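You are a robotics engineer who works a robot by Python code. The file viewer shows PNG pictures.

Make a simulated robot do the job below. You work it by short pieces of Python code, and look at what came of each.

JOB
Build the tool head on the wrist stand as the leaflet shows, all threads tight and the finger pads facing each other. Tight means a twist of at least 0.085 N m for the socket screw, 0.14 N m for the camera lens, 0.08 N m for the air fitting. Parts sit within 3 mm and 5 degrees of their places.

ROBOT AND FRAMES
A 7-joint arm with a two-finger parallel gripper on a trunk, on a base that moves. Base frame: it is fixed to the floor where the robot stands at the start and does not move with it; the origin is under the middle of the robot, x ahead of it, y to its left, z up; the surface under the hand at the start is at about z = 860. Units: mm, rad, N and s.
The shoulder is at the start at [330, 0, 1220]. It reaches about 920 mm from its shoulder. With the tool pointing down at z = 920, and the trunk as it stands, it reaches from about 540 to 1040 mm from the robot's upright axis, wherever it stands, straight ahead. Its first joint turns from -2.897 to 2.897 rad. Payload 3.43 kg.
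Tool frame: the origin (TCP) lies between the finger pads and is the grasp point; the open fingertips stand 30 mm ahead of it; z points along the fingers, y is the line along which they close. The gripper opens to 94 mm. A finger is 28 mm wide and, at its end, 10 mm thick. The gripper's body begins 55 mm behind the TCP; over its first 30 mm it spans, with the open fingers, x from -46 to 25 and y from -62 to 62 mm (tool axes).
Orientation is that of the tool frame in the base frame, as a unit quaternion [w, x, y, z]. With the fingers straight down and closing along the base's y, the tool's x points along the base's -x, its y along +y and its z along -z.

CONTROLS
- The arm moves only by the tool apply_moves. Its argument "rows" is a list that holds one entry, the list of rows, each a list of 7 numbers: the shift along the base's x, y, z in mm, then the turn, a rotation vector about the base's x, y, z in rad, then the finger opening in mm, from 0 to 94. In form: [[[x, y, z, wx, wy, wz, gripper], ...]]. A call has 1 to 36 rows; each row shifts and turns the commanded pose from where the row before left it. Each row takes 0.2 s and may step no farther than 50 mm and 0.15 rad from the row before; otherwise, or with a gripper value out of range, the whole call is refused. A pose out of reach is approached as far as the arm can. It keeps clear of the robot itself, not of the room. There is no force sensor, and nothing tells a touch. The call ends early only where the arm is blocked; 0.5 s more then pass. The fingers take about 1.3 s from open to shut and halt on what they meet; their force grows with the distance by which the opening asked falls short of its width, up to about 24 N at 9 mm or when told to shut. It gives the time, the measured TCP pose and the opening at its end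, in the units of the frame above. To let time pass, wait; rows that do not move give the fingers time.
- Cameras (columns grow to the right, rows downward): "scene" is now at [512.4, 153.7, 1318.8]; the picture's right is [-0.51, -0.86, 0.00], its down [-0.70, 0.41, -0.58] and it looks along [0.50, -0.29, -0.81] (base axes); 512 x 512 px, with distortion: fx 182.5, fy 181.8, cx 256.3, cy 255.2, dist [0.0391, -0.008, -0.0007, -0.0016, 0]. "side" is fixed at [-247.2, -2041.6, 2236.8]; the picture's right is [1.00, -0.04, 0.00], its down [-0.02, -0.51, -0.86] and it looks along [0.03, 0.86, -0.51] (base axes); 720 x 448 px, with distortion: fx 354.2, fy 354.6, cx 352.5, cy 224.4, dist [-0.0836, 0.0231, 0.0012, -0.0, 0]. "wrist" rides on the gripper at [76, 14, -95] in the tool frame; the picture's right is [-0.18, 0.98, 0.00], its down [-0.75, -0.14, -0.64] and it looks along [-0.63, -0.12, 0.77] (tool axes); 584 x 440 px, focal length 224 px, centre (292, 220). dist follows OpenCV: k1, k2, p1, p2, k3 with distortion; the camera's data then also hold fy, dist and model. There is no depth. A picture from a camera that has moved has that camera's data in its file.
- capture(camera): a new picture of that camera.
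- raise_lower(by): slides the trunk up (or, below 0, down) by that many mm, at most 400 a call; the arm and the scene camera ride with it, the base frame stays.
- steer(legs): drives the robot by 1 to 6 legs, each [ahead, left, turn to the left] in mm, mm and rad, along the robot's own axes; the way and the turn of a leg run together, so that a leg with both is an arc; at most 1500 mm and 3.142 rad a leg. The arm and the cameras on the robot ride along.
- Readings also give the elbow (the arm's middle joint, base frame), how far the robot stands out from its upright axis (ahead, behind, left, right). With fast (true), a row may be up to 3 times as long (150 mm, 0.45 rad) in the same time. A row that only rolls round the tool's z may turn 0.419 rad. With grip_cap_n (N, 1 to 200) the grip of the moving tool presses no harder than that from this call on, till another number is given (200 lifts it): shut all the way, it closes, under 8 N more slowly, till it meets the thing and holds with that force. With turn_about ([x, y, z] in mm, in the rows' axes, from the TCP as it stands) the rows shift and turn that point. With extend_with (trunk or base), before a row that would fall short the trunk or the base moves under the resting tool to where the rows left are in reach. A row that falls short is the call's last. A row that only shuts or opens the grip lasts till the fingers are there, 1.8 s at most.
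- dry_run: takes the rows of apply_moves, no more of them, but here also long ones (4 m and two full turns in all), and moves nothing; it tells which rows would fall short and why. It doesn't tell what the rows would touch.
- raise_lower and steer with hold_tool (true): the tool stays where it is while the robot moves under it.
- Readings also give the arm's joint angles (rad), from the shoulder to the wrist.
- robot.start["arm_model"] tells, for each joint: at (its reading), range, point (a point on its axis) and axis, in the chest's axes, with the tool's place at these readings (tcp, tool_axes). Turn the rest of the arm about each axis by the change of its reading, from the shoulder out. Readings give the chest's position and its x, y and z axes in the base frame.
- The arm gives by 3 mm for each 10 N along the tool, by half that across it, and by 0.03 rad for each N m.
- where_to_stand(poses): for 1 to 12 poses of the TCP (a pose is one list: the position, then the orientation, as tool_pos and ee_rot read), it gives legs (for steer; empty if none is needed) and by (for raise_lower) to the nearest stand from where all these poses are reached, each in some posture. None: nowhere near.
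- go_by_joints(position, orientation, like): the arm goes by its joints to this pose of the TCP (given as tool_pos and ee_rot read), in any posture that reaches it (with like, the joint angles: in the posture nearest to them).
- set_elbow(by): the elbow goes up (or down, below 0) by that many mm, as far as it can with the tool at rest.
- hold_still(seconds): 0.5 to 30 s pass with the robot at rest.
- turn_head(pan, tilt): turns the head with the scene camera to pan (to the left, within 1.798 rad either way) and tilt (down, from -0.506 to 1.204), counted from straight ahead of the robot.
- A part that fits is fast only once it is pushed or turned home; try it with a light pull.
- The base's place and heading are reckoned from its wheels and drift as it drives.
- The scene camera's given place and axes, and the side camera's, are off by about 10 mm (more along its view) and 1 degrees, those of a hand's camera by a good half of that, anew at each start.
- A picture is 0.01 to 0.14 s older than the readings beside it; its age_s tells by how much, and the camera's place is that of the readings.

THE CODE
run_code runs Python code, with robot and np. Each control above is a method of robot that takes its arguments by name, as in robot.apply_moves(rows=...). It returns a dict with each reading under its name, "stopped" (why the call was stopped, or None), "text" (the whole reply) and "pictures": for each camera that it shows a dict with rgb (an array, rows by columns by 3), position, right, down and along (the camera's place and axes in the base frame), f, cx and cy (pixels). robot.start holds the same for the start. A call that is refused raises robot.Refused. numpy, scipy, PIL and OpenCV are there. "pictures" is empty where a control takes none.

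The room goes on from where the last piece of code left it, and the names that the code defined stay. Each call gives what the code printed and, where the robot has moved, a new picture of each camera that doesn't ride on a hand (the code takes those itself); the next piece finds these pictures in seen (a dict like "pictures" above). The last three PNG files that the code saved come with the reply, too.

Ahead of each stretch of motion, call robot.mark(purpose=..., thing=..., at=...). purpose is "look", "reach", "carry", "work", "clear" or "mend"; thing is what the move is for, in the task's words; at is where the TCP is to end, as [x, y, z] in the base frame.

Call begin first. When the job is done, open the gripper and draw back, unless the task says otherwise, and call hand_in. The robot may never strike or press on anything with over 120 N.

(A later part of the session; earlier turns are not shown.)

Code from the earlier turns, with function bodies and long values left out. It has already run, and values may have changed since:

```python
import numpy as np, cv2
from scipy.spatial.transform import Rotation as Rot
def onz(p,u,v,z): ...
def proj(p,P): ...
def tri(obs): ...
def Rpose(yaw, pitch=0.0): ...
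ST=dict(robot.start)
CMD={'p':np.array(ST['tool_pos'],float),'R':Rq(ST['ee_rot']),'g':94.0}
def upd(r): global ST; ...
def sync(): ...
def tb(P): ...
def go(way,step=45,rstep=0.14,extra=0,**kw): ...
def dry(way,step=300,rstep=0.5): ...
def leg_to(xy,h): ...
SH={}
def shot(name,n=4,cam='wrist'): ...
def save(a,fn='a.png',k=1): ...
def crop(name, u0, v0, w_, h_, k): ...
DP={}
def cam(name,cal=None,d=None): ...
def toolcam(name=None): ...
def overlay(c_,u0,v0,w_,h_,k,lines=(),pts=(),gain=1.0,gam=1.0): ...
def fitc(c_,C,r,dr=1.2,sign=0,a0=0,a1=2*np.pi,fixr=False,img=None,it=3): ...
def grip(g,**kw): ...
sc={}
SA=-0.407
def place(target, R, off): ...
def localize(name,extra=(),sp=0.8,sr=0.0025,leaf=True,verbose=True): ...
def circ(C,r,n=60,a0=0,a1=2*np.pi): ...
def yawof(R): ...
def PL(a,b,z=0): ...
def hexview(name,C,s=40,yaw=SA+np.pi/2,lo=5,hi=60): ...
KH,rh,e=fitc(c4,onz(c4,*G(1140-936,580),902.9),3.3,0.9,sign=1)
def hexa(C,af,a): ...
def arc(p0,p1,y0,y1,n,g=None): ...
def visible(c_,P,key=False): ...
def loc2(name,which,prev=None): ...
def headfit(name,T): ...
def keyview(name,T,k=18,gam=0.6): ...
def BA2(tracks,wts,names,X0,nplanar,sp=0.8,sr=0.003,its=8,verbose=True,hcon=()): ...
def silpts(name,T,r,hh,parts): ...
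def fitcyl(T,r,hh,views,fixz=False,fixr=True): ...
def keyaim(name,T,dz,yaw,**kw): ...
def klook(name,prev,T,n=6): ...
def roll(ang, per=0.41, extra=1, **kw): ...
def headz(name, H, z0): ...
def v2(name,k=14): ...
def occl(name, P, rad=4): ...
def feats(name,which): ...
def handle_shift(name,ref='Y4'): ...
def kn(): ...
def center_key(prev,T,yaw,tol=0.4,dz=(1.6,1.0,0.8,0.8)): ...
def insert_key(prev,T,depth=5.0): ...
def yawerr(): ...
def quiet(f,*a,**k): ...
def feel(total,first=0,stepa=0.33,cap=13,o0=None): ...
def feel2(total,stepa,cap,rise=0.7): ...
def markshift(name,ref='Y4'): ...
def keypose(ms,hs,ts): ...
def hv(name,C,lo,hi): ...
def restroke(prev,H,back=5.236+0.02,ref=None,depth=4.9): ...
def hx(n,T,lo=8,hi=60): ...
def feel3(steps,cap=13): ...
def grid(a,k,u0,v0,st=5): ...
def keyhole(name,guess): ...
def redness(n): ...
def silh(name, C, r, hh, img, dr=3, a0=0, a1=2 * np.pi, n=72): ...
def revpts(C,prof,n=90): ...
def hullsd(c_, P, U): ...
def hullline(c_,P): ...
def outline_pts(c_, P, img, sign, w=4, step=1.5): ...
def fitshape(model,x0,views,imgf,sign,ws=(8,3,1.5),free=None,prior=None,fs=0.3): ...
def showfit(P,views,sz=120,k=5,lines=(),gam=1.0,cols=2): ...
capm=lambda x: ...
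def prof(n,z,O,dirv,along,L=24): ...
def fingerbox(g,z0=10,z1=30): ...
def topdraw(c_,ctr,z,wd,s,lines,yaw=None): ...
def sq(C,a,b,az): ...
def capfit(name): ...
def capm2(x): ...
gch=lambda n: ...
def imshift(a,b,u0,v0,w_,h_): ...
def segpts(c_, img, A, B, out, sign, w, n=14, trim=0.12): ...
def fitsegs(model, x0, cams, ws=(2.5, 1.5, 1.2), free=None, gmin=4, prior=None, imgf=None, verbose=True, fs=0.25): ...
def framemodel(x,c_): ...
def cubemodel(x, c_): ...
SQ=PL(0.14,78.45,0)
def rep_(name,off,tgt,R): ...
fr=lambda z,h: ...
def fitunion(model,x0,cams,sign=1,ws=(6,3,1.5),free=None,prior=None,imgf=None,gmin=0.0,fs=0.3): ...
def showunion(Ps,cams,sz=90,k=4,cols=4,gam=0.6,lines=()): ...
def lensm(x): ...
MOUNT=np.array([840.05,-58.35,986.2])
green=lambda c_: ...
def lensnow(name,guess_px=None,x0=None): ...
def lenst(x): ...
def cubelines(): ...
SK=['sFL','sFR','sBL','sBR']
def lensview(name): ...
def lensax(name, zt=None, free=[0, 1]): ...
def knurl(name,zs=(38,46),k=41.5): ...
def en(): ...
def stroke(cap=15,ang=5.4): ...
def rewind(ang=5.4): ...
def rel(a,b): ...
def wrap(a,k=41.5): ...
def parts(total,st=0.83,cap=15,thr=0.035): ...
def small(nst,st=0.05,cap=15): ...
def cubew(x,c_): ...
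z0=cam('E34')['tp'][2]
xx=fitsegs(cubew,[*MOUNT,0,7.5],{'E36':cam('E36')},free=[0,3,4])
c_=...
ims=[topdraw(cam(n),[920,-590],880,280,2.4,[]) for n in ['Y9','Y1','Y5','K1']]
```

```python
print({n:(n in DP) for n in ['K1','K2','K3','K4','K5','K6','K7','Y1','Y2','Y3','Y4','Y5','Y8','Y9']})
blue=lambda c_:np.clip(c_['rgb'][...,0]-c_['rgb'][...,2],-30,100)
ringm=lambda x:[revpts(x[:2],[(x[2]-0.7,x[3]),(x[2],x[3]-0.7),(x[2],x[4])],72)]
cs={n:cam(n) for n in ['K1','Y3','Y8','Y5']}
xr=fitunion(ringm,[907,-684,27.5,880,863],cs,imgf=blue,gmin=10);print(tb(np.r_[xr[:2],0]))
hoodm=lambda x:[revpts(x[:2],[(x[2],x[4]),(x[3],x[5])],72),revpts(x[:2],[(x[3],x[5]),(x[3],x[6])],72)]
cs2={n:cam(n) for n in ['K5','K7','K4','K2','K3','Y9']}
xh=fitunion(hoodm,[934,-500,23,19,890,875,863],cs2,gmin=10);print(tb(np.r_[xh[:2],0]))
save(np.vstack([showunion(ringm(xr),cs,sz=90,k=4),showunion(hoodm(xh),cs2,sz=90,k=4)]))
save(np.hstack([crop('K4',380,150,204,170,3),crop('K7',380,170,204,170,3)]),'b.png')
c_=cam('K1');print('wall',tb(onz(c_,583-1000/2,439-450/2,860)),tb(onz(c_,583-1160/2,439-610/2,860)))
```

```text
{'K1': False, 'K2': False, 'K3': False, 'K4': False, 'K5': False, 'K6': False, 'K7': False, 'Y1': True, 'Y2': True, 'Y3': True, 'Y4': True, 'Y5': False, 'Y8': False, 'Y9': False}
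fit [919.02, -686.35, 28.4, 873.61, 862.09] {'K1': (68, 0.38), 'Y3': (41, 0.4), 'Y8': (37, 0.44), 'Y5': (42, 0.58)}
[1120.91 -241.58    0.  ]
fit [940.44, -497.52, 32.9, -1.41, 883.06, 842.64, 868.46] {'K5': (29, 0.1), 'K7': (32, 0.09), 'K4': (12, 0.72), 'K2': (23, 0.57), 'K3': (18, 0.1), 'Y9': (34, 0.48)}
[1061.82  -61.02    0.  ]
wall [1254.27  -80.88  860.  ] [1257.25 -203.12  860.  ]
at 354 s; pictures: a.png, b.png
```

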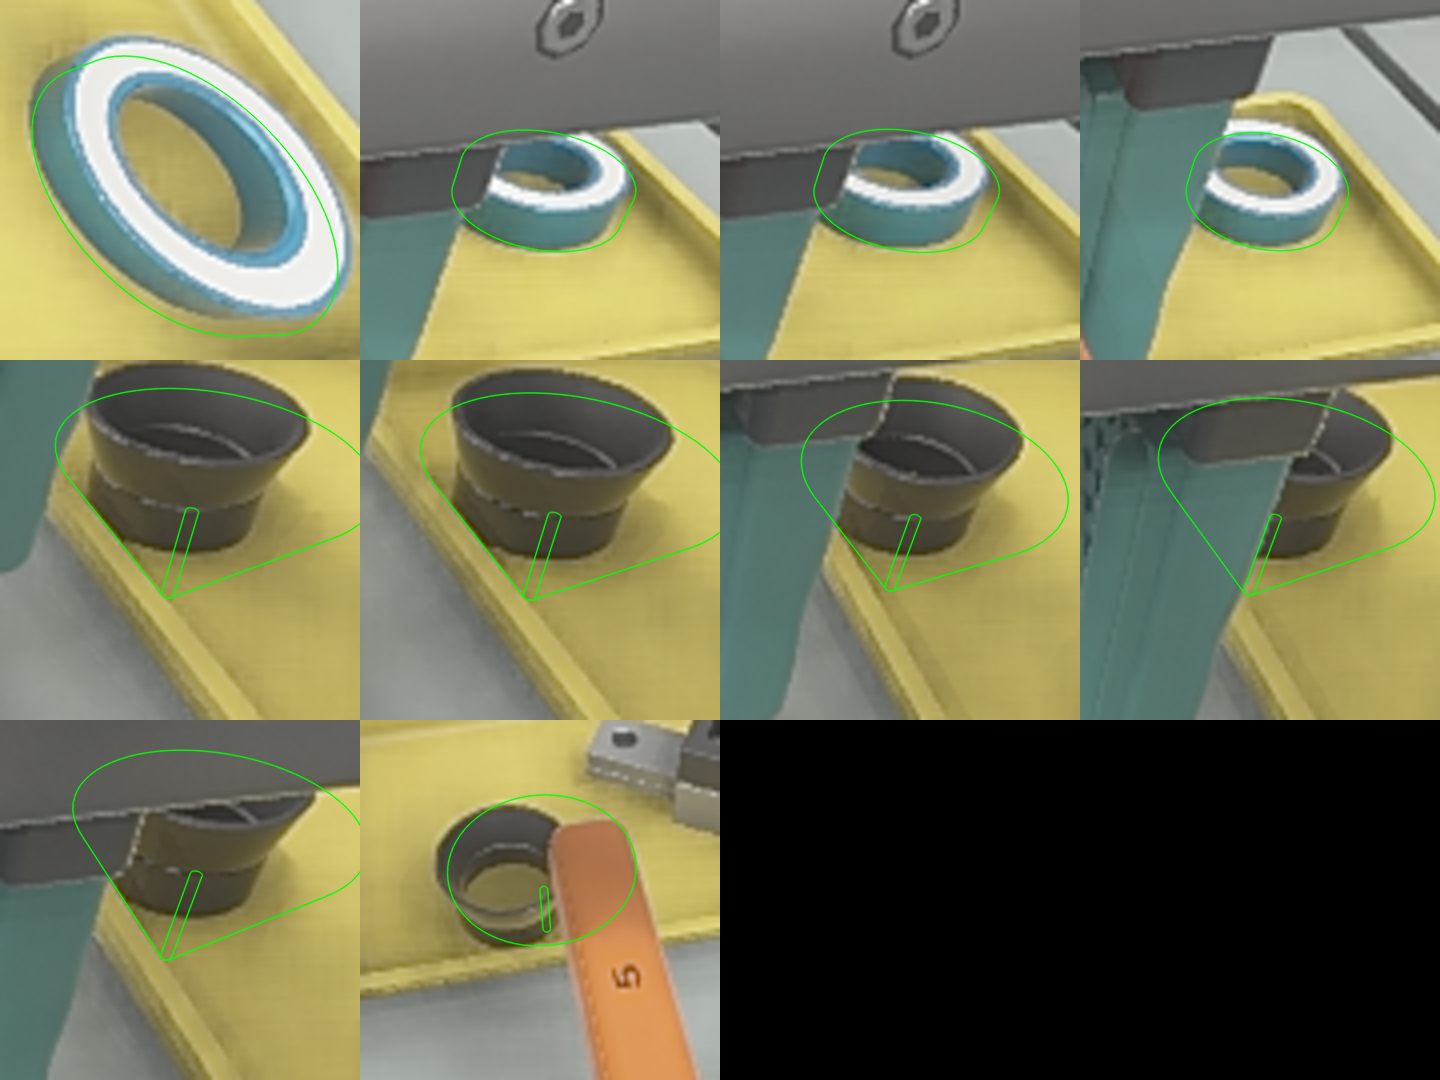

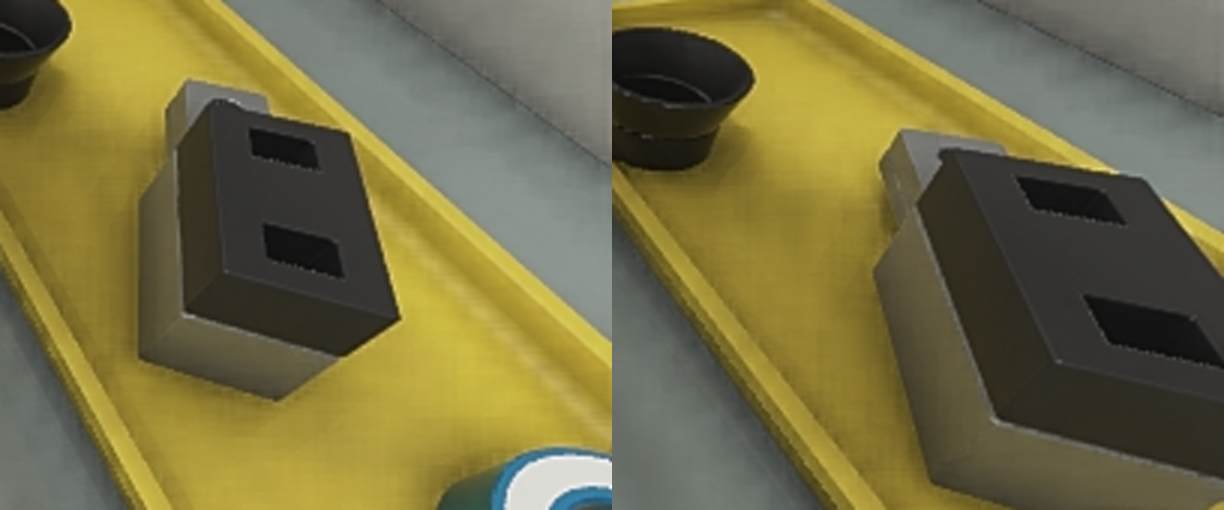

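```python
def U(n,u,v): return (cam(n),583-u,439-v)
Xr,e=tri([U('K1',515.5,361.5),U('Y5',387.5,173)]);print('ring',Xr,e)
Xh,e=tri([U('K7',398.7,195.7),U('Y9',272.5,230)]);print('hood',Xh,e)
xr=fitunion(ringm,[*Xr[:2],27,Xr[2],863],cs,imgf=blue,gmin=10,ws=(3,1.5));print(tb(np.r_[xr[:2],0]))
xh=fitunion(hoodm,[*Xh[:2],23,19.5,Xh[2],876,863],{n:cs2[n] for n in['K5','K7','K4','Y9']},gmin=25,ws=(3,1.5),prior=lambda x:np.array([(x[6]-863)*2,(x[5]-876)*0.2]));print(tb(np.r_[xh[:2],0]))
save(np.vstack([showunion(ringm(xr),cs,sz=100,k=3),showunion(hoodm(xh),{n:cs2[n] for n in['K5','K7','K4','Y9']},sz=100,k=3)]))
k4=lambda x,y:U('K4',380+x/3-.33,150+y/3-.33);k7=lambda x,y:U('K7',380+(x-612)/3-.33,170+y/3-.33);y9=lambda x,y:U('Y9',x/2-.25,y/2-.25)
BC=[]
for o in [[k4(213,103),k7(950,150),y9(633,400)],[k4(350,131),k7(1146,177),y9(645,375)],[k4(400,318),y9(722,391)],[k4(225,271),k7(1056,362),y9(714,421)]]:
    X,e=tri(o);BC.append(X);print(X,np.abs(e).max())
BC=np.array(BC);print(BC.mean(0),[np.linalg.norm(BC[i]-BC[i-1]).round(1) for i in range(4)],np.arctan2(*(BC[0]+BC[1]-BC[2]-BC[3])[1::-1]))
print(tri([k4(139,357),k7(935,484),y9(629,436)]),tri([k4(277,401),y9(705,459)]))
```

```text
ring [ 920.06 -686.47  876.29] [array([ 1.74, -0.91]), array([0.39, 1.08])]
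hood [ 948.35 -488.41  882.42] [array([ 0.91, -0.48]), array([-0.02,  0.63])]
fit [921.93, -684.86, 28.05, 878.98, 861.33] {'K1': (136, 0.07), 'Y3': (46, 0.16), 'Y8': (47, 0.57), 'Y5': (54, 0.4)}
[1122.94 -239.02    0.  ]
fit [947.42, -487.29, 23.97, 19.52, 888.65, 874.38, 861.07] {'K5': (90, 0.23), 'K7': (98, 0.39), 'K4': (62, 0.09), 'Y9': (51, 0.35)}
[1063.92  -48.82    0.  ]
[ 943.68 -560.61  902.49] 1.78
[ 961.52 -586.91  902.68] 2.06
[ 914.64 -620.82  902.  ] 0.42
[ 895.83 -593.98  902.15] 1.13
[ 928.92 -590.58  902.33] [np.float64(58.3), np.float64(31.8), np.float64(57.9), np.float64(32.8)] 0.6175951857532574
(array([ 973.65, -595.99,  784.33]), [array([-12.87,   1.77]), array([0.16, 7.35]), array([-2.05, -8.5 ])]) (array([ 910.01, -614.76,  849.66]), [array([18.18, -2.72]), array([-0.53,  7.51])])
at 354 s; pictures: a.png
```

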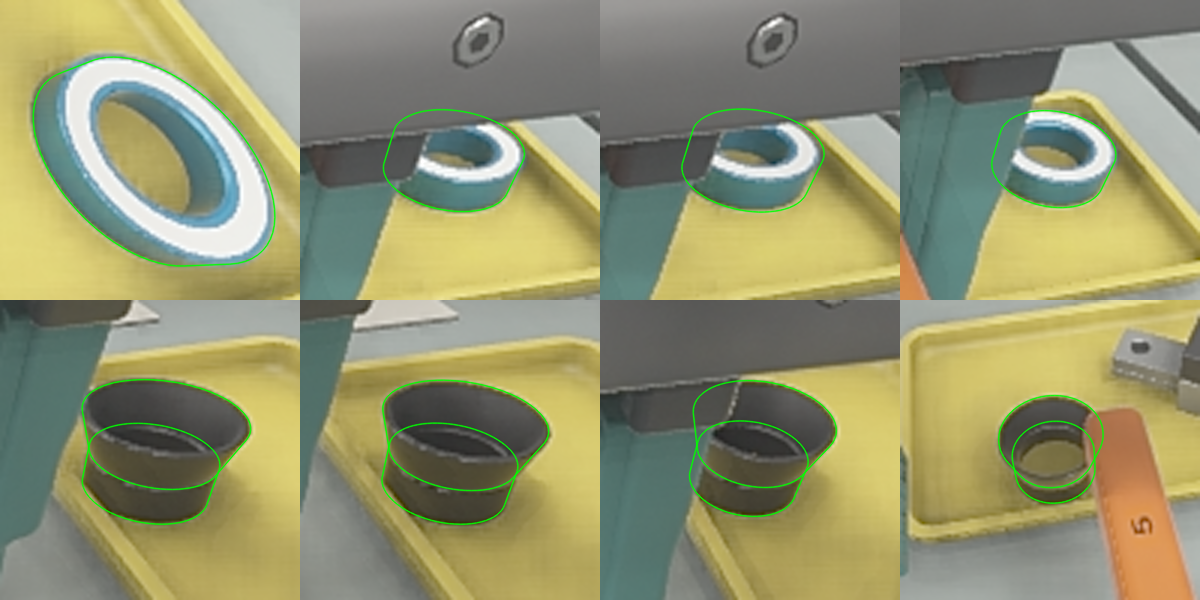

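```python
RING=np.array([921.5,-685,879.]);HOOD=np.array([947.4,-487.3,888.7]);BODY=np.array([929,-590.6,902.3]);AZB=0.618
k1=lambda x,y:U('K1',x/2-.25,y/2-.25)
print('fit',tri([k1(441,684),y9(921,817)]),'f2',tri([k1(429,561),y9(833,852)]),'f1',tri([k1(432,481),y9(692,872)]))
def emu(axis,h,poses,dz=0):
    x,y,h0=ST['robot x, y, heading'];Rz=Rot.from_rotvec([0,0,h0-h]).as_matrix()
    way=[(Rz@(np.array(p,float)-[*axis,dz])+[x,y,0],Rpose(yw+h0-h),50) for p,yw in poses]
    return dry([(CMD['p']+[0,0,65],None,50)]+way,step=400,rstep=0.7)
sh=np.array([402,-322.]);h=0.17;ax=sh-330*np.array([np.cos(h),np.sin(h)]);print(ax,tb(np.r_[ax,0]))
LP=PL(0.2,-72.7,0);TAB=PL(0,-120,0)
emu(ax,h,[(RING+[0,0,130],-0.4),(RING+[0,0,16],-0.4),(RING+[0,0,150],-0.4),([840,-200,1100],0.4),([840,-58,1100],1.16),([840,-58,1030],1.16),([840,-58,1100],1.16),(HOOD+[0,0,150],0.3),(HOOD+[0,0,5],0.3)])
emu(ax,h,[(BODY+[0,0,130],0.62),(BODY+[0,0,8],0.62),(BODY+[0,0,150],0.62),(LP+[0,0,100],-1.98),(LP+[0,0,48],-1.98),(LP+[0,0,120],-1.98),([690,-535,1000],0),([690,-535,905],0)])
emu(ax,h,[([690,-535,1000],1),([690,-535,905],1),([690,-535,1030],1),(TAB+[0,0,100],3.3),(TAB+[0,0,55],3.3),(TAB+[0,0,55],1),(TAB+[0,0,55],-1.6)])
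emu(ax,h,[([720,-440,1000],1.16),([720,-440,915],1.16),([720,-440,1080],1.16),(LP+[0,0,135],1.16),(LP+[0,0,90],1.16)])
save(SH['sc']['rgb'],'a.png',2)
```

```text
fit (array([ 695.82, -517.61,  889.8 ]), [array([-0.04,  0.01]), array([-0.04, -0.05])]) f2 (array([ 716.22, -470.47,  916.27]), [array([-0.44,  0.1 ]), array([-0.45, -0.75])]) f1 (array([ 738.19, -425.11,  915.7 ]), [array([-2.47,  0.55]), array([-2.14, -5.13])])
[  76.76 -377.83] [ 226.95 -311.52    0.  ]
13 every row is in reach
15 would fall short: row 9, 10, 11, 12 (row 9: joint 6, 7 at its end (1 is at the shoulder); short by 28.0 mm and 0.157 rad; another posture of the arm reaches the last pose; with extend_with the robot looks for a place from which the rows are in reach)
19 every row is in reach
8 every row is in reach
at 354 s; pictures: scene, side, a.png
```

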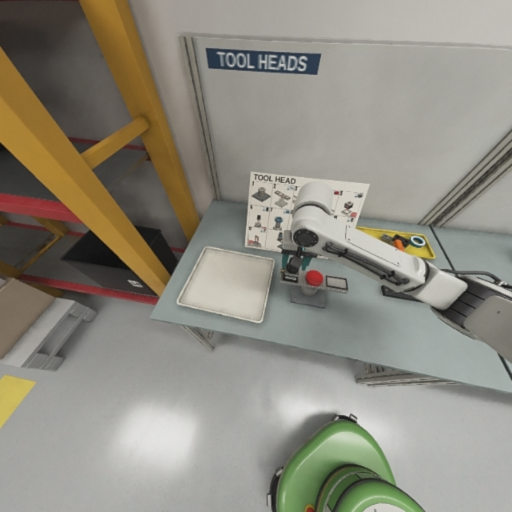

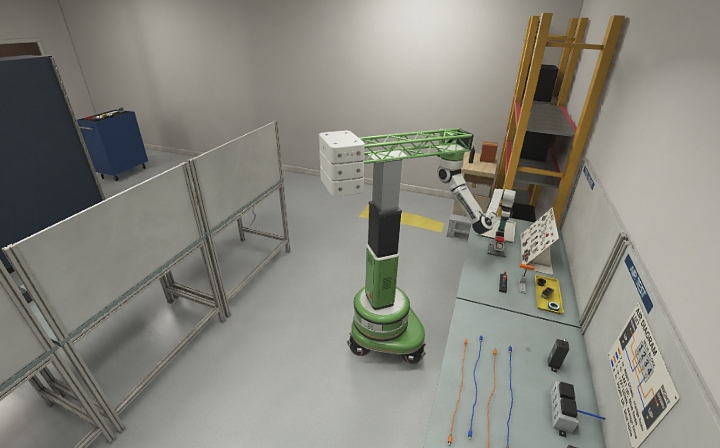

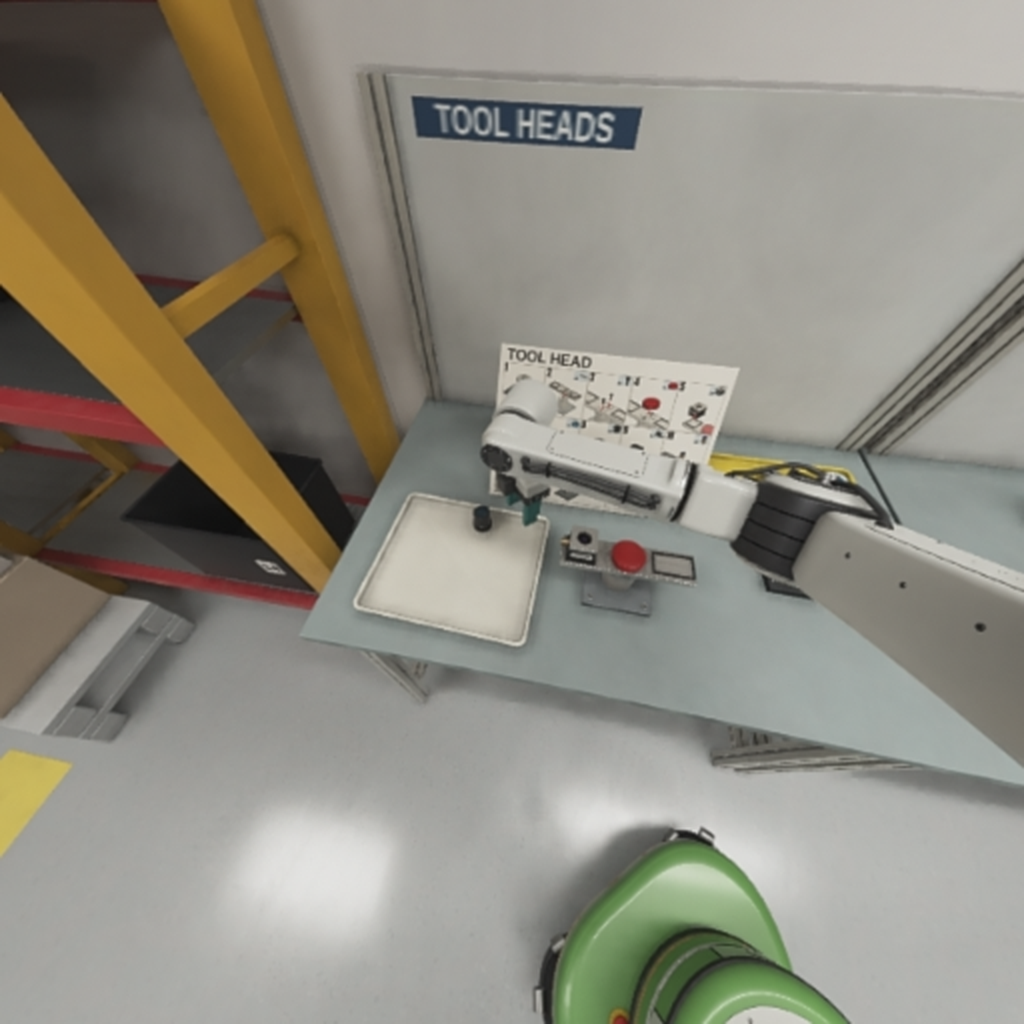

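```python
shot('sc2',2,'scene');p=SH['sc2'];x,y,h0=ST['robot x, y, heading']
def sc_(u,v,z): return onz(p,u/2,v/2,z)
pts=[]
for nm,u,v,z in [('nose wheel L',668,832,70),('nose wheel R',712,830,70),('nose body',690,840,200),('left wheel',535,1000,70),('left wheel2',558,936,70),('side',600,885,200),('right',770,915,200),('right2',790,965,200)]:
    P=sc_(u,v,z);d=P[:2]-[x,y];print(nm,tb(P).round(),'r',round(np.linalg.norm(d)),'az',round(np.arctan2(d[1],d[0])-h0,2));pts.append(d)
for nm,u,v,z in [('leg foot',714,765,0),('leg foot2',712,750,0),('leg top',930,768,820),('edge',1020,780,860),('edge',500,672,860)]: print(nm,tb(sc_(u,v,z)).round())
Rz=Rot.from_rotvec([0,0,h-h0]).as_matrix()[:2,:2]
print([tb(np.r_[ax+Rz@d,0])[:2].round().tolist() for d in pts]);print(leg_to(ax,h))
save(p['rgb'][330:512,230:512],'a.png',4)
```

```text
nose wheel L [ 399. -126.   70.] r 239 az -0.78
nose wheel R [ 431. -251.   70.] r 303 az -1.2
nose body [ 399. -139.  200.] r 239 az -0.83
left wheel [ 23. 203.  70.] r 347 az 1.25
left wheel2 [135. 162.  70.] r 279 az 0.93
side [267.  87. 200.] r 229 az 0.36
right [ 302. -315.  200.] r 244 az -1.69
right2 [ 229. -343.  200.] r 238 az -2.01
leg foot [ 601. -307.    0.]
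leg foot2 [ 643. -305.    0.]
leg top [ 577. -265.  820.]
edge [ 579. -345.  860.]
edge [564. 394. 860.]
[[462.0, -354.0], [477.0, -482.0], [460.0, -366.0], [133.0, 23.0], [239.0, -33.0], [359.0, -125.0], [340.0, -528.0], [264.0, -547.0]]
[-69.24407481425342, -195.29425670707084, -0.13299999999999998]
at 354 s; pictures: a.png
```

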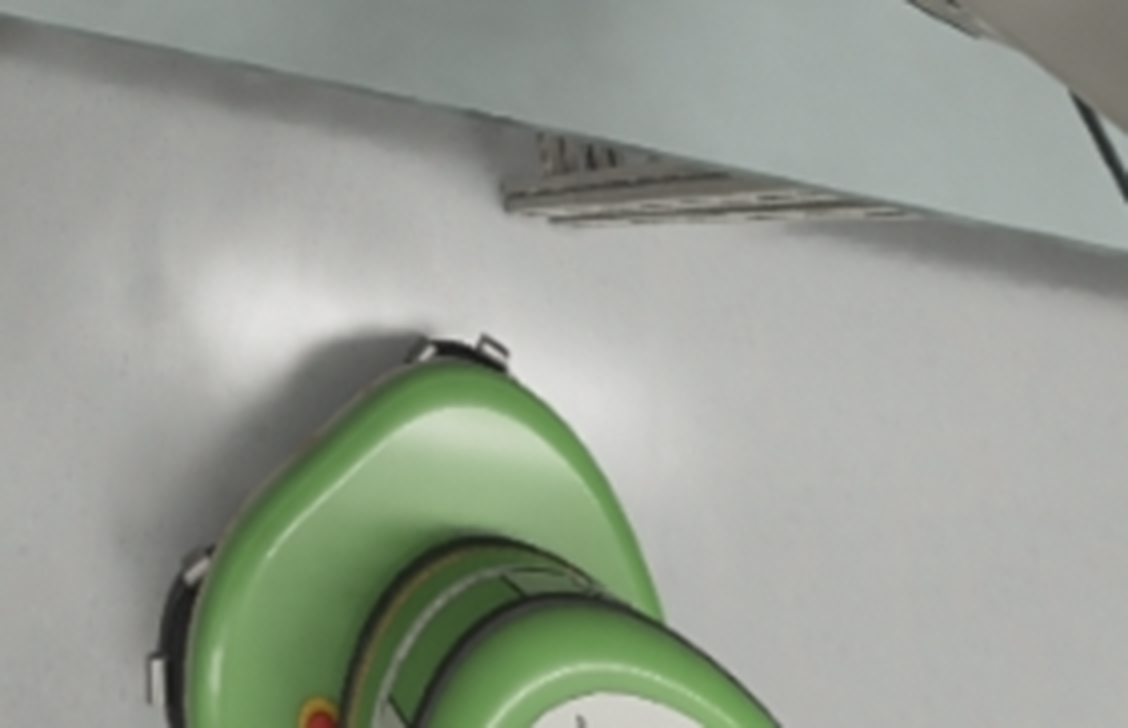

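```python
p0=CMD['p'].copy()
go([(p0+[0,0,40],None,60),(p0+[4,-12,66],Rpose(-0.28),72)],extra=1)
shot('F0',6);loc2('F0',SK,'E36')
robot.mark(purpose='reach',thing='ring light',at=[921.5,-685,897])
before=dict(ST)
r=upd(robot.steer(legs=[leg_to(ax,h)]));print(r['text'])
shot('F1',6);save(SH['F1']['rgb'][::-1,::-1],'a.png',2)
```

```text
t 355.3 tcp [ 842.2  -70.  1102.9] err [-0.67 -1.62  0.42] rerr(mrad) [ 3.96 -0.56 -4.93] open 72.4 q [-1.84 -1.    1.61  2.2   1.11 -1.92  1.4 ] stopped None
['sFL', 'sFR'] F0 n 44 d [-0.5   0.78  0.09  3.85  1.86 -1.96] sd [0.32 0.22 0.23] med 0.11 extra [0.13 0.11]
clock: 357.3
tool_pos: [828.5, -376.8, 1102.9]
ee_rot: [0.001, 0.209, 0.978, 0.003]
opening: 72.4
joint angles: [-1.843, -1.004, 1.607, 2.203, 1.114, -1.913, 1.401]
elbow: [571.4, -584.7, 1211.4]
trunk travel left (down, up): [-605.0, 5.0]
robot x, y, heading: [76.9, -374.1, 0.177]
stands out: [789.0, 450.0, 323.0, 376.0]
chest position: [403.0, -316.1, 1409.2]
chest axes: [[0.9855, 0.1694, -0.0003], [-0.1694, 0.9855, -0.0002], [0.0003, 0.0002, 1.0]]
head pan, tilt: [-0.531, 0.951]
at 357 s; pictures: scene, side, a.png
```

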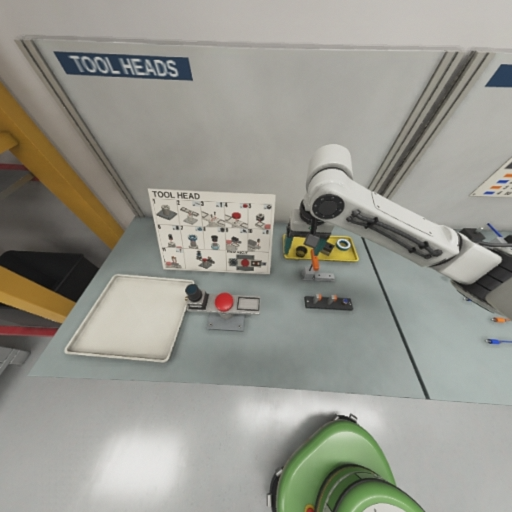

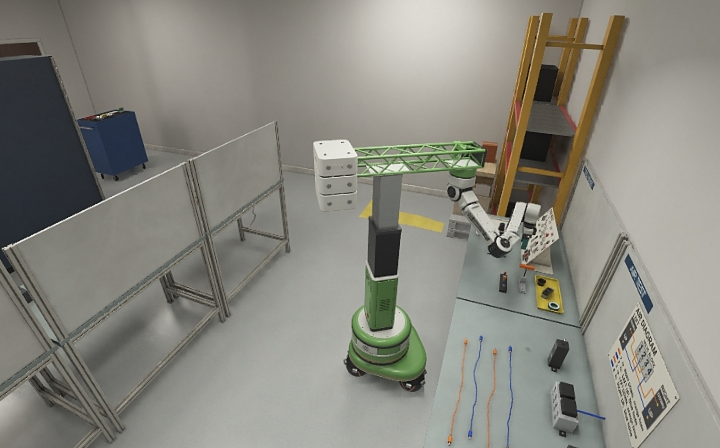

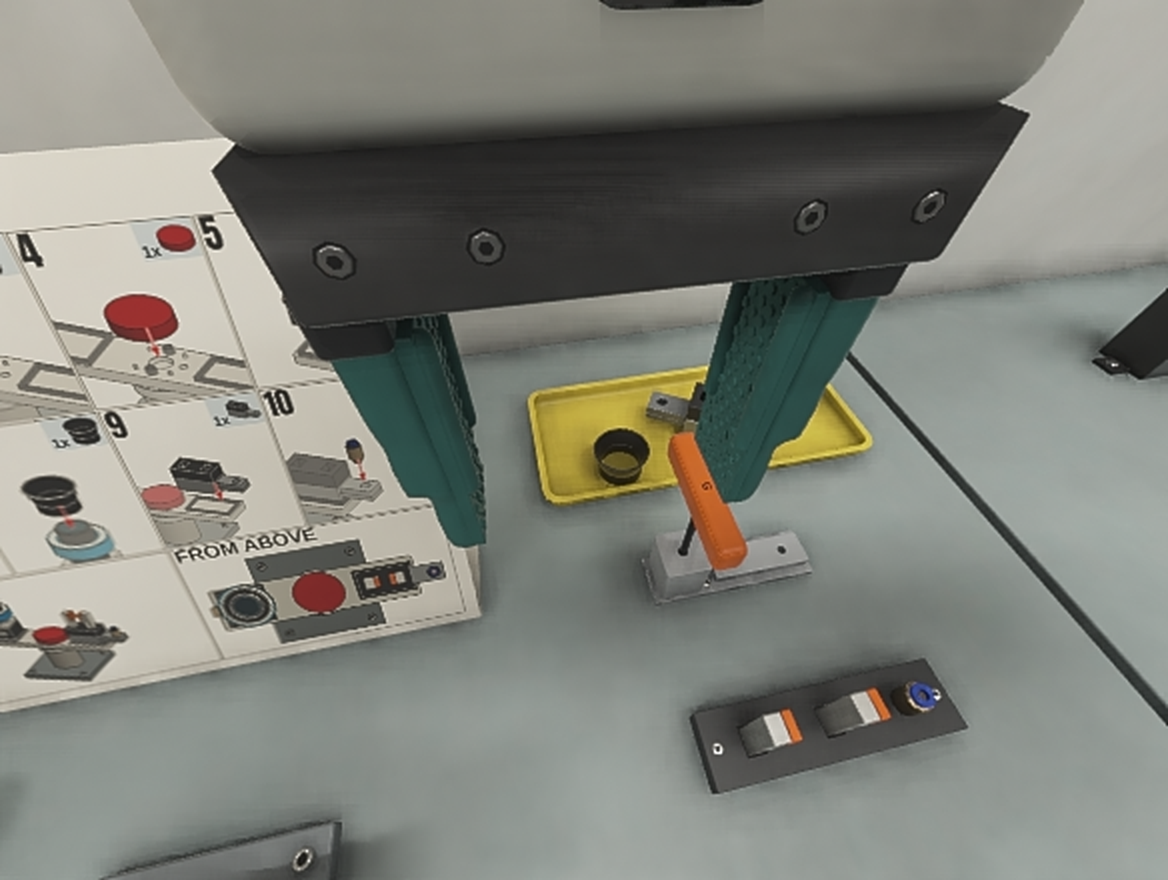

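```python
c_=cam('F1')
print('sBR',sc['sBR'][0],onz(c_,583-302.5/2+.25,439-859/2+.25,sc['sBR'][0][2]))
print('fit',onz(c_,583-922/2+.25,439-695/2+.25,889.8))
print('KH',KH,onz(c_,583-682.5/2+.25,439-551/2+.25,902.9))
```

```text
sBR [ 833.56 -192.15  873.26] [ 833.97 -193.32  873.26]
fit [ 695.69 -521.03  889.8 ]
KH [ 841.02 -461.78  902.9 ] [ 841.61 -461.55  902.9 ]
at 357 s; pictures: none, as the robot has not moved
```

```python
f_=feats('F1',SK);m=localize('F1',f_,sp=3,sr=0.004);f_=feats('F1',SK);m=localize('F1',f_,sp=3,sr=0.004)
print(DP['F1']*[1,1,1,1e3,1e3,1e3],DP['F0']*[1,1,1,1e3,1e3,1e3],[f[3] for f in f_])
c_=cam('F1');print('fit',onz(c_,583-922/2+.25,439-695/2+.25,889.8),'KH',onz(c_,583-682.5/2+.25,439-551/2+.25,902.9))
```

```text
F1 n 73 d [0.1  0.45 0.21 1.36 1.26 2.21] sd [0.23 0.12 0.18] med 0.08 extra [0.13]
F1 n 74 d [0.09 0.44 0.2  1.38 1.19 2.22] sd [0.23 0.12 0.18] med 0.07 extra [0.12]
[0.09 0.44 0.2  1.38 1.19 2.22] [-0.5   0.78  0.09  3.85  1.86 -1.96] ['sBR']
fit [ 695.81 -520.69  889.8 ] KH [ 841.66 -460.84  902.9 ]
at 357 s; pictures: none, as the robot has not moved
```

```python
sync();CMD['R']=Rpose(yawof(CMD['R']));CMD['g']=72;print(CMD['p'],yawof(CMD['R']))
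RING=np.array([921.9,-684.9,879.]);yr=-1.215;RR=Rpose(yr);offR=np.array([-4,0,32-13.0]);gr=place(RING,RR,offR)
L=[gr+b@RR.T for b in fingerbox(63)]+[circ(RING,28)]
a=[topdraw(cam(n),RING,873,130,5,L) for n in ['K1','Y5']]
b=[topdraw(cam(n),RING,879,130,5,[circ(RING,28),circ(RING,17.5)]) for n in ['K1','Y5']]
save(np.vstack([np.hstack(a),np.hstack(b)]))
```

```text
[ 828.5 -376.8 1102.9] -0.4210714757320855
at 357 s; pictures: a.png
```

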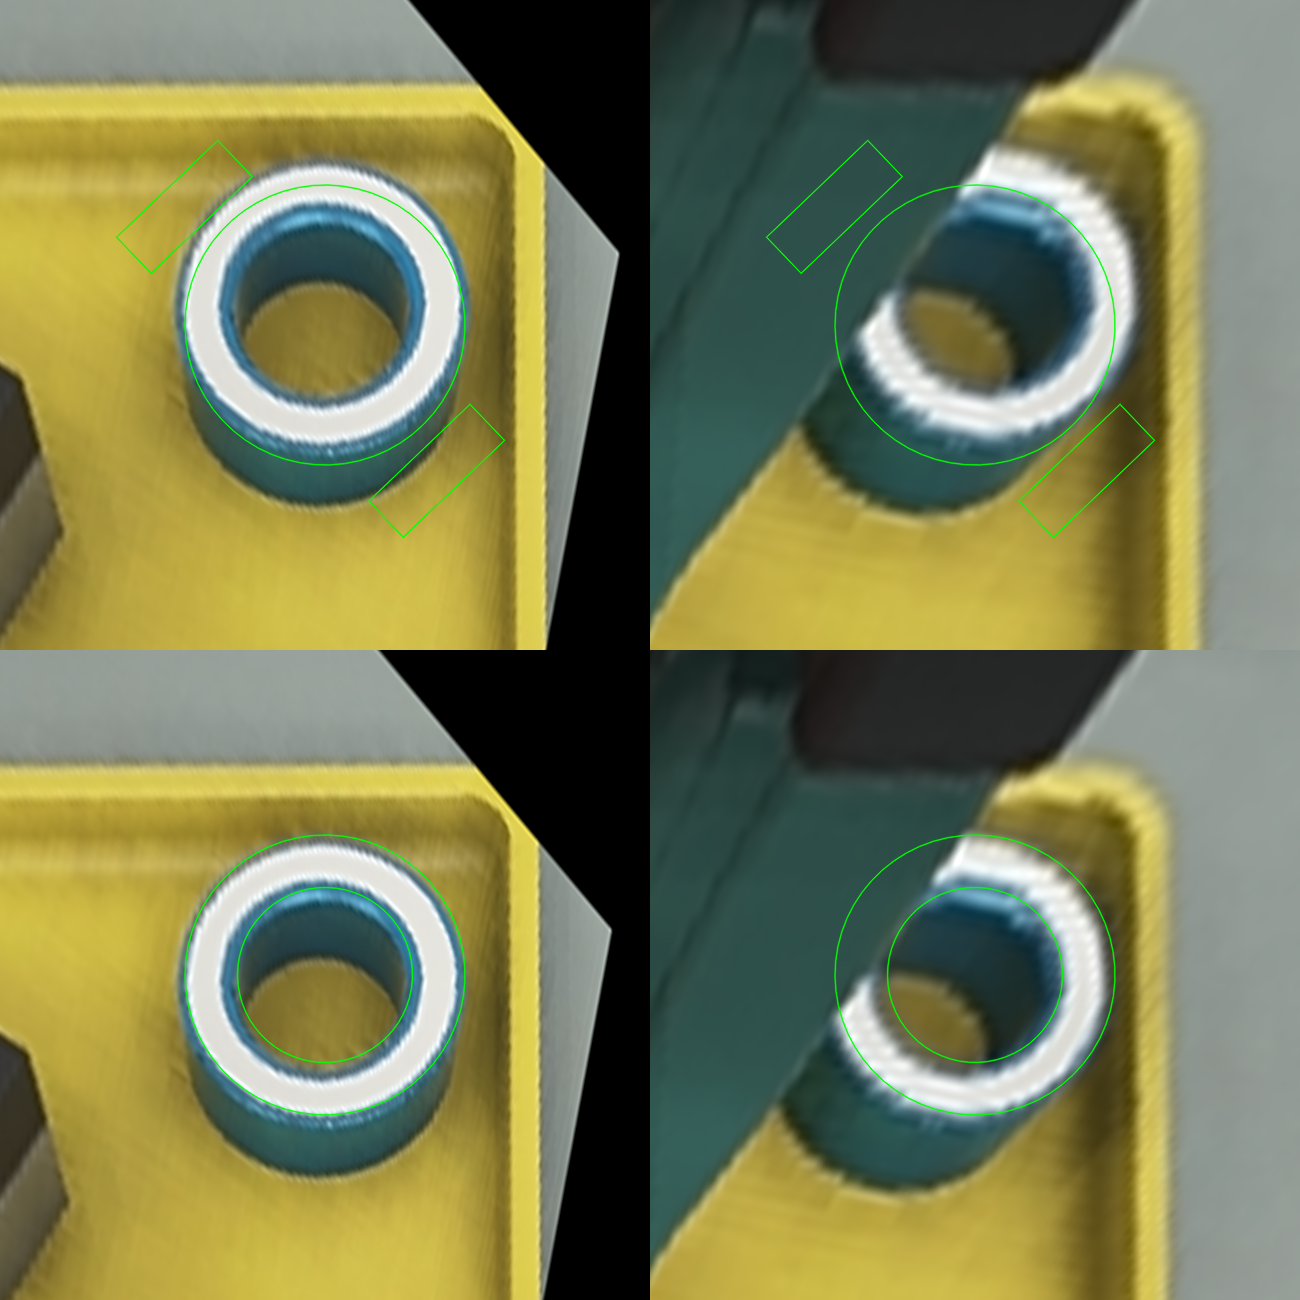

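```python
RING=np.array([921.3,-684.0,878.3]);yr=-1.27;RR=Rpose(yr);offR=np.array([-3.5,0,32-12.3]);gr=place(RING,RR,offR)
robot.mark(purpose='reach',thing='ring light',at=gr.round(1).tolist())
way=[(np.array([870,-520,1060.]),Rpose(-0.85),66),(gr+[-6,14,70],RR,63),(gr+[0,0,21],RR,63)]
dry(way+[(gr,RR,63)])
go(way,extra=2)
shot('F2',6);c_=cam('F2');print(c_['tp']-gr)
x=fitunion(ringm,[*RING[:2],28,878.3,862],{'F2':c_},imgf=blue,gmin=10,ws=(5,2,1.5),free=[0,1]);print('ring in tool',c_['tR'].T@(np.r_[x[:2],870]-c_['tp']))
x2=fitunion(ringm,x,{'F2':c_,'K1':cam('K1')},imgf=blue,gmin=10,ws=(2,1.5))
save(SH['F2']['rgb'][::-1,::-1],'a.png',2)
L=[c_['tp']+b@c_['tR'].T for b in fingerbox(63)]+[circ(np.r_[x[:2],0],28)]
save(topdraw(c_,RING,873,130,6,L),'b.png')
```

```text
4 every row is in reach
t 359.8 tcp [ 921.7 -681.4  919.3] err [ 1.44 -0.74  0.3 ] rerr(mrad) [  0.09 -10.     3.  ] open 63.1 q [-2.   -1.    1.77  0.89  1.   -1.35  1.18] stopped None
[ 1.05 -0.84 20.76]
fit [922.34, -684.3, 28.0, 878.3, 862.0] {'F2': (167, 0.64)}
ring in tool [-2.77 -0.26 48.77]
fit [922.51, -684.92, 28.6, 878.75, 861.47] {'F2': (174, 0.15), 'K1': (159, 0.3)}
at 360 s; pictures: scene, side, a.png, b.png
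```

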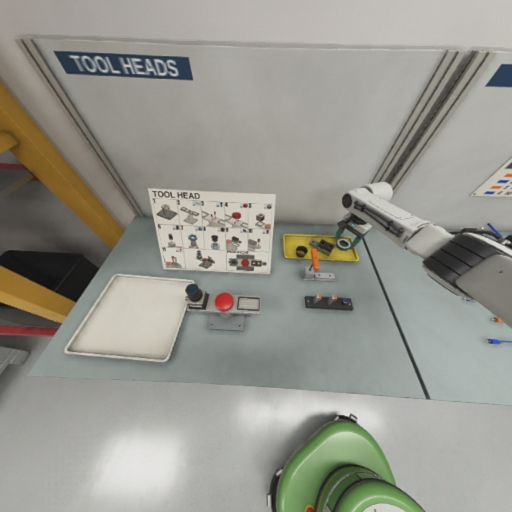

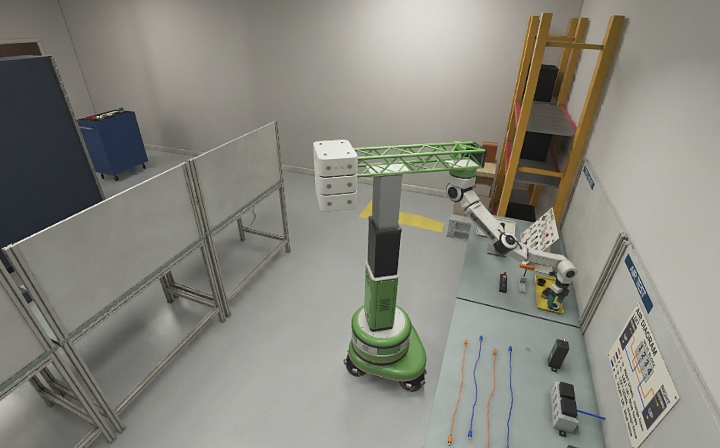

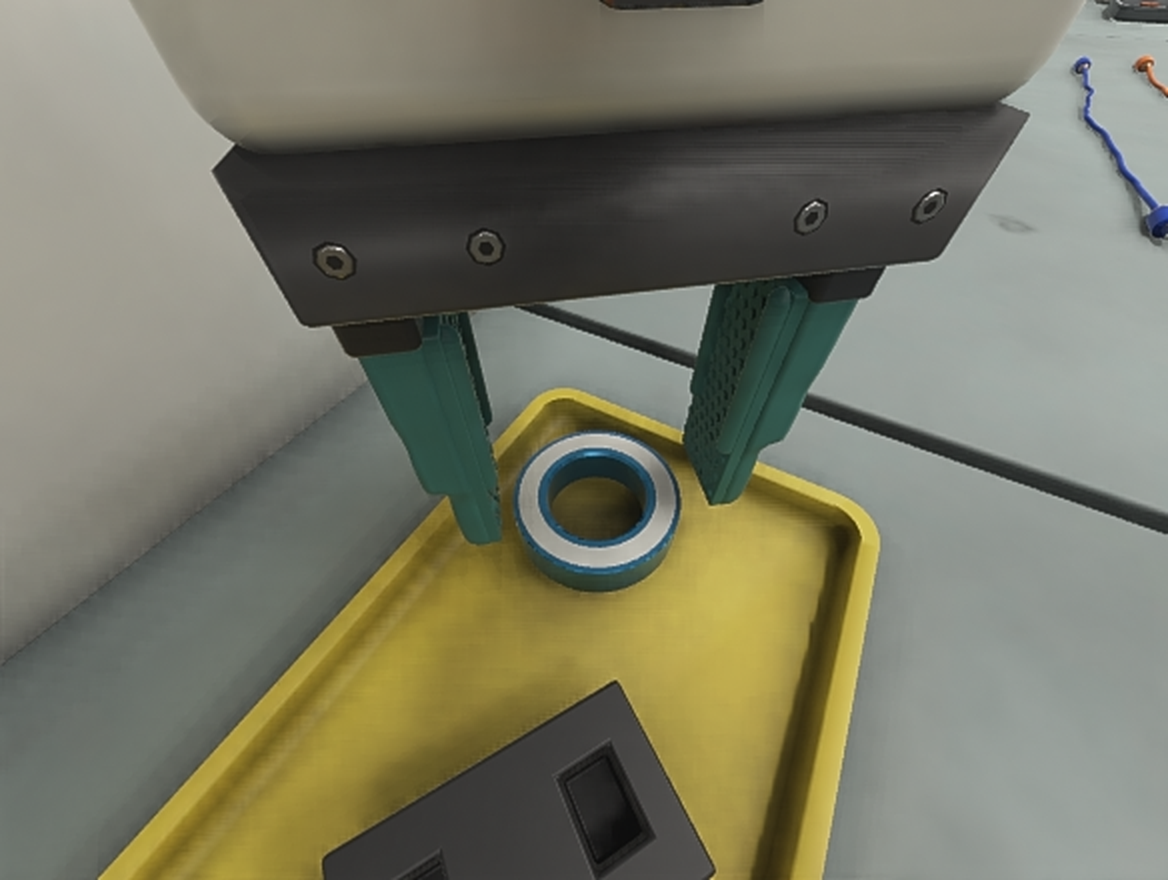

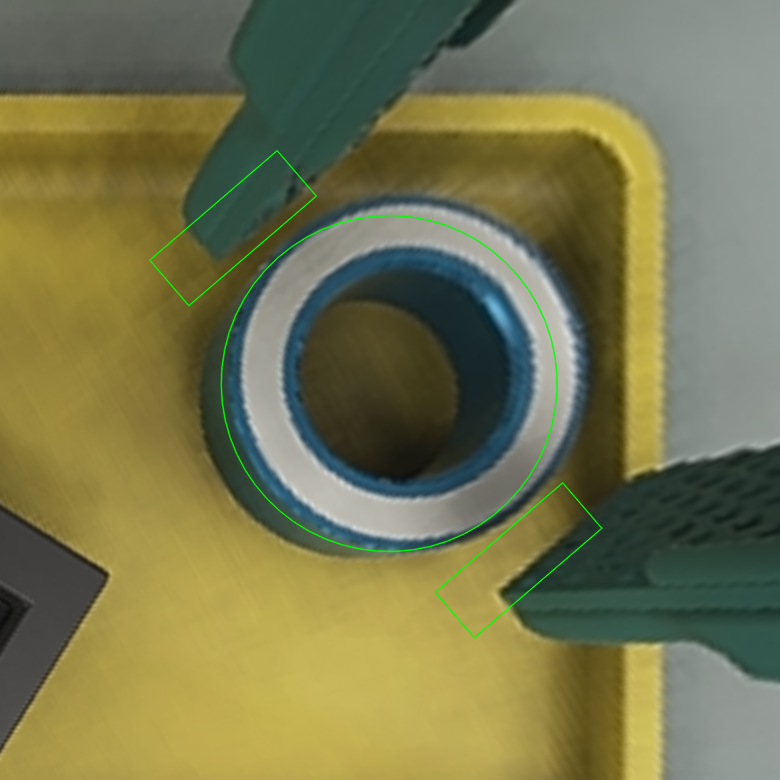

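```python
go([(CMD['p']+[0,0,-20.5],Rot.from_rotvec([0,0.005,0]).as_matrix()@RR,None)],step=11,extra=1)
shot('F3',6)
grip(0)
shot('F4',6);c_=cam('F4')
lum=lambda c_:c_['rgb'][...,0]
for n in ['F3','F4']:
    c_=cam(n);C,r,e=fitc(c_,np.r_[x[:2],878.6],27,2,-1);C2,r2,e2=fitc(c_,np.r_[x[:2],878.6],20,2,1);print(n,C,r,e,C2,r2,e2,c_['tR'].T@(C2-c_['tp']))
save(crop('F4',220,170,160,150,6))
```

```text
t 360.8 tcp [ 920.2 -681.2  899.2] err [-0.06 -0.54  0.7 ] rerr(mrad) [ 1.62 -6.19  2.99] open 63.1 q [-2.05 -0.99  1.77  0.77  1.03 -1.29  1.14] stopped None
t 362.6 tcp [ 920.5 -681.4  899.4] err [ 0.24 -0.74  0.9 ] rerr(mrad) [ 4.41 -5.76  2.99] open 56.8 q [-2.06 -1.    1.77  0.77  1.03 -1.29  1.14] stopped None
F3 [ 921.73 -685.08  878.6 ] 26.83701869330342 0.06098439636124274 [ 921.74 -685.07  878.6 ] 20.220806641424577 0.03240093646522446 [-3.89  0.2  20.53]
F4 [ 921.74 -685.21  878.6 ] 26.878007808768324 0.0394493076277988 [ 921.72 -685.14  878.6 ] 20.223725474178735 0.06300801388180624 [-3.71 -0.06 20.74]
at 363 s; pictures: scene, side, a.png
```

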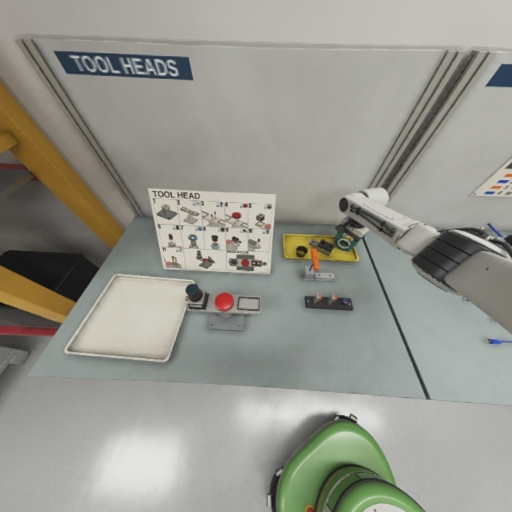

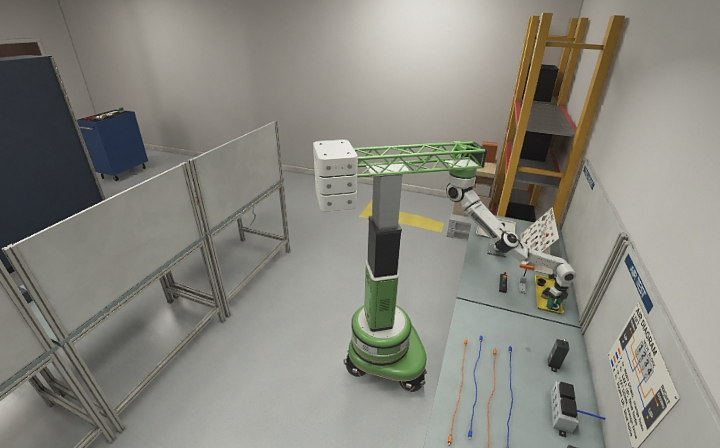

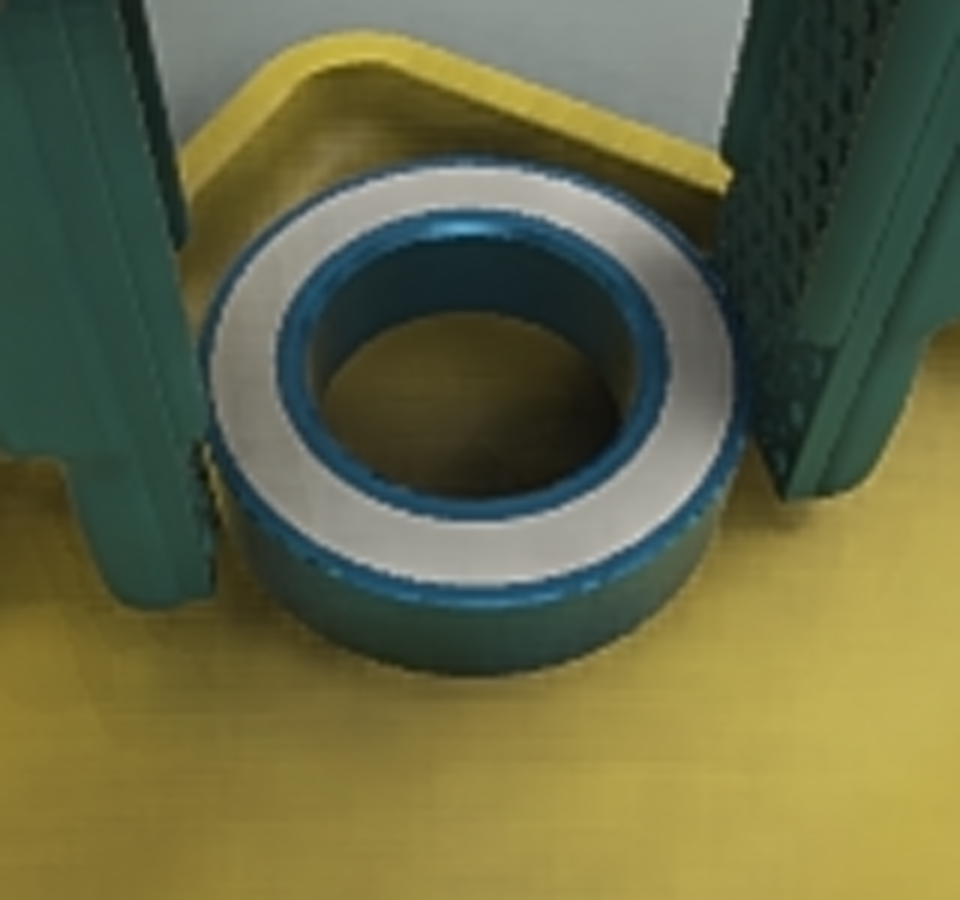

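```python
for z in (877.6,878.6,879.6):
    o=[]
    for n in ['K1','F2','F3']:
        c_=cam(n);P=onz(c_,*proj(c_,[921.7,-684.8,878.6])[0],z);C,r,e=fitc(c_,P,26.9,2,-1);C2,r2,e2=fitc(c_,P,20.2,2,1);o.append((n,C2[:2].round(2).tolist(),round((r+r2)/2,3)))
    print(z,o)
c_=toolcam('F4');red=c_['rgb'][...,0]-c_['rgb'][...,2]
for zb in (36.5,37.5,38.5):
    Co,ro,e=fitc(c_,[-3.7,-0.06,zb],28.5,1.5,1,a0=-1.0,a1=1.4,img=red)
    Ci,ri,e2=fitc(c_,[-3.7,-0.06,zb],17.4,1.5,-1,a0=np.pi-0.7,a1=np.pi+1.1,img=red)
    print(zb,'outer near x',round(Co[0]+ro,2),Co.round(2),round(ro,2),'inner far x',round(Ci[0]-ri,2),Ci.round(2),round(ri,2))
Ci,ri,e2=fitc(c_,[-3.7,-0.06,22],17.4,1.5,-1,a0=-0.7,a1=1.1,img=red);print('inner near',Ci,ri,Ci[0]+ri)
```

```text
877.6 [('K1', [922.28, -684.3], np.float64(23.653)), ('F2', [922.51, -685.03], np.float64(23.64)), ('F3', [921.8, -685.84], np.float64(23.741))]
878.6 [('K1', [921.5, -683.95], np.float64(23.558)), ('F2', [922.45, -684.38], np.float64(23.46)), ('F3', [921.74, -685.07], np.float64(23.528))]
879.6 [('K1', [920.73, -683.6], np.float64(23.463)), ('F2', [922.4, -683.73], np.float64(23.279)), ('F3', [921.69, -684.3], np.float64(23.314))]
36.5 outer near x 24.86 [-3.72 -0.09 36.5 ] 28.58 inner far x -21.75 [-4.3  -0.18 36.5 ] 17.46
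37.5 outer near x 24.43 [-4.37 -0.25 37.5 ] 28.8 inner far x -22.55 [-4.98 -0.35 37.5 ] 17.57
38.5 outer near x 24.0 [-5.04 -0.4  38.5 ] 29.04 inner far x -23.34 [-5.62 -0.5  38.5 ] 17.72
inner near [-3.35 -0.04 22.  ] 16.900849632325883 13.548271991553378
at 363 s; pictures: none, as the robot has not moved
```

```python
offRb=np.array([-3.7,-0.08,36.5]);LT_=np.r_[MOUNT[:2],1030.9];RF=Rpose(-0.35)
fin=place(LT_-[0,0,29.5],RF,offRb);robot.mark(purpose='carry',thing='ring light',at=fin.round(1).tolist())
hov=place(LT_+[0,0,6],RF,offRb);p0=CMD['p'].copy()
way=[(p0+[-1,3,35],None,None),(np.array([880,-570,1055.]),Rpose(-1.05),None),(np.array([838,-260,1105.]),Rpose(-0.6),None),(hov+[-1,-8,24],RF,None),(hov+[0,0.5,0],RF,None)]
dry(way+[(fin,RF,None)])
go(way,extra=2)
shot('F5',6);loc2('F5',SK,'F0');c_=cam('F5');d=rep_('F5',offRb,LT_,RF)
def ringview(name):
    c_=cam(name);T_=lambda P:P@c_['tR'].T+c_['tp']
    return overlay(c_,235,180,130,170,6,[(circ(LT_,16.5),(255,0,0)),(circ(LT_-[0,0,44.7],19.1),(255,0,0)),(sq(MOUNT,43.8,43.8,SA-0.015),(0,200,255)),(T_(circ(offRb,28.6)),(0,255,0)),(T_(circ(offRb,17.4)),(0,255,0))],gam=0.7)
save(ringview('F5'))
```

```text
7 every row is in reach
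t 367.6 tcp [ 836.6  -57.1 1074.3] err [-0.   -0.59  0.9 ] rerr(mrad) [ 5.56 -3.01 -1.66] open 56.8 q [-2.68 -1.    1.68  1.89  1.05 -1.82  1.85] stopped None
['sFL', 'sFR'] F5 n 31 d [ 0.25  1.42  0.16  2.61 -0.3   2.78] sd [0.28 0.21 0.23] med 0.09 extra [0.25 0.13]
d [0.18 1.92 7.16] n,t -0.59 1.84 rot mrad [ 8.4 -2.3  1.9] zerr 1.16
at 368 s; pictures: scene, side, a.png
```

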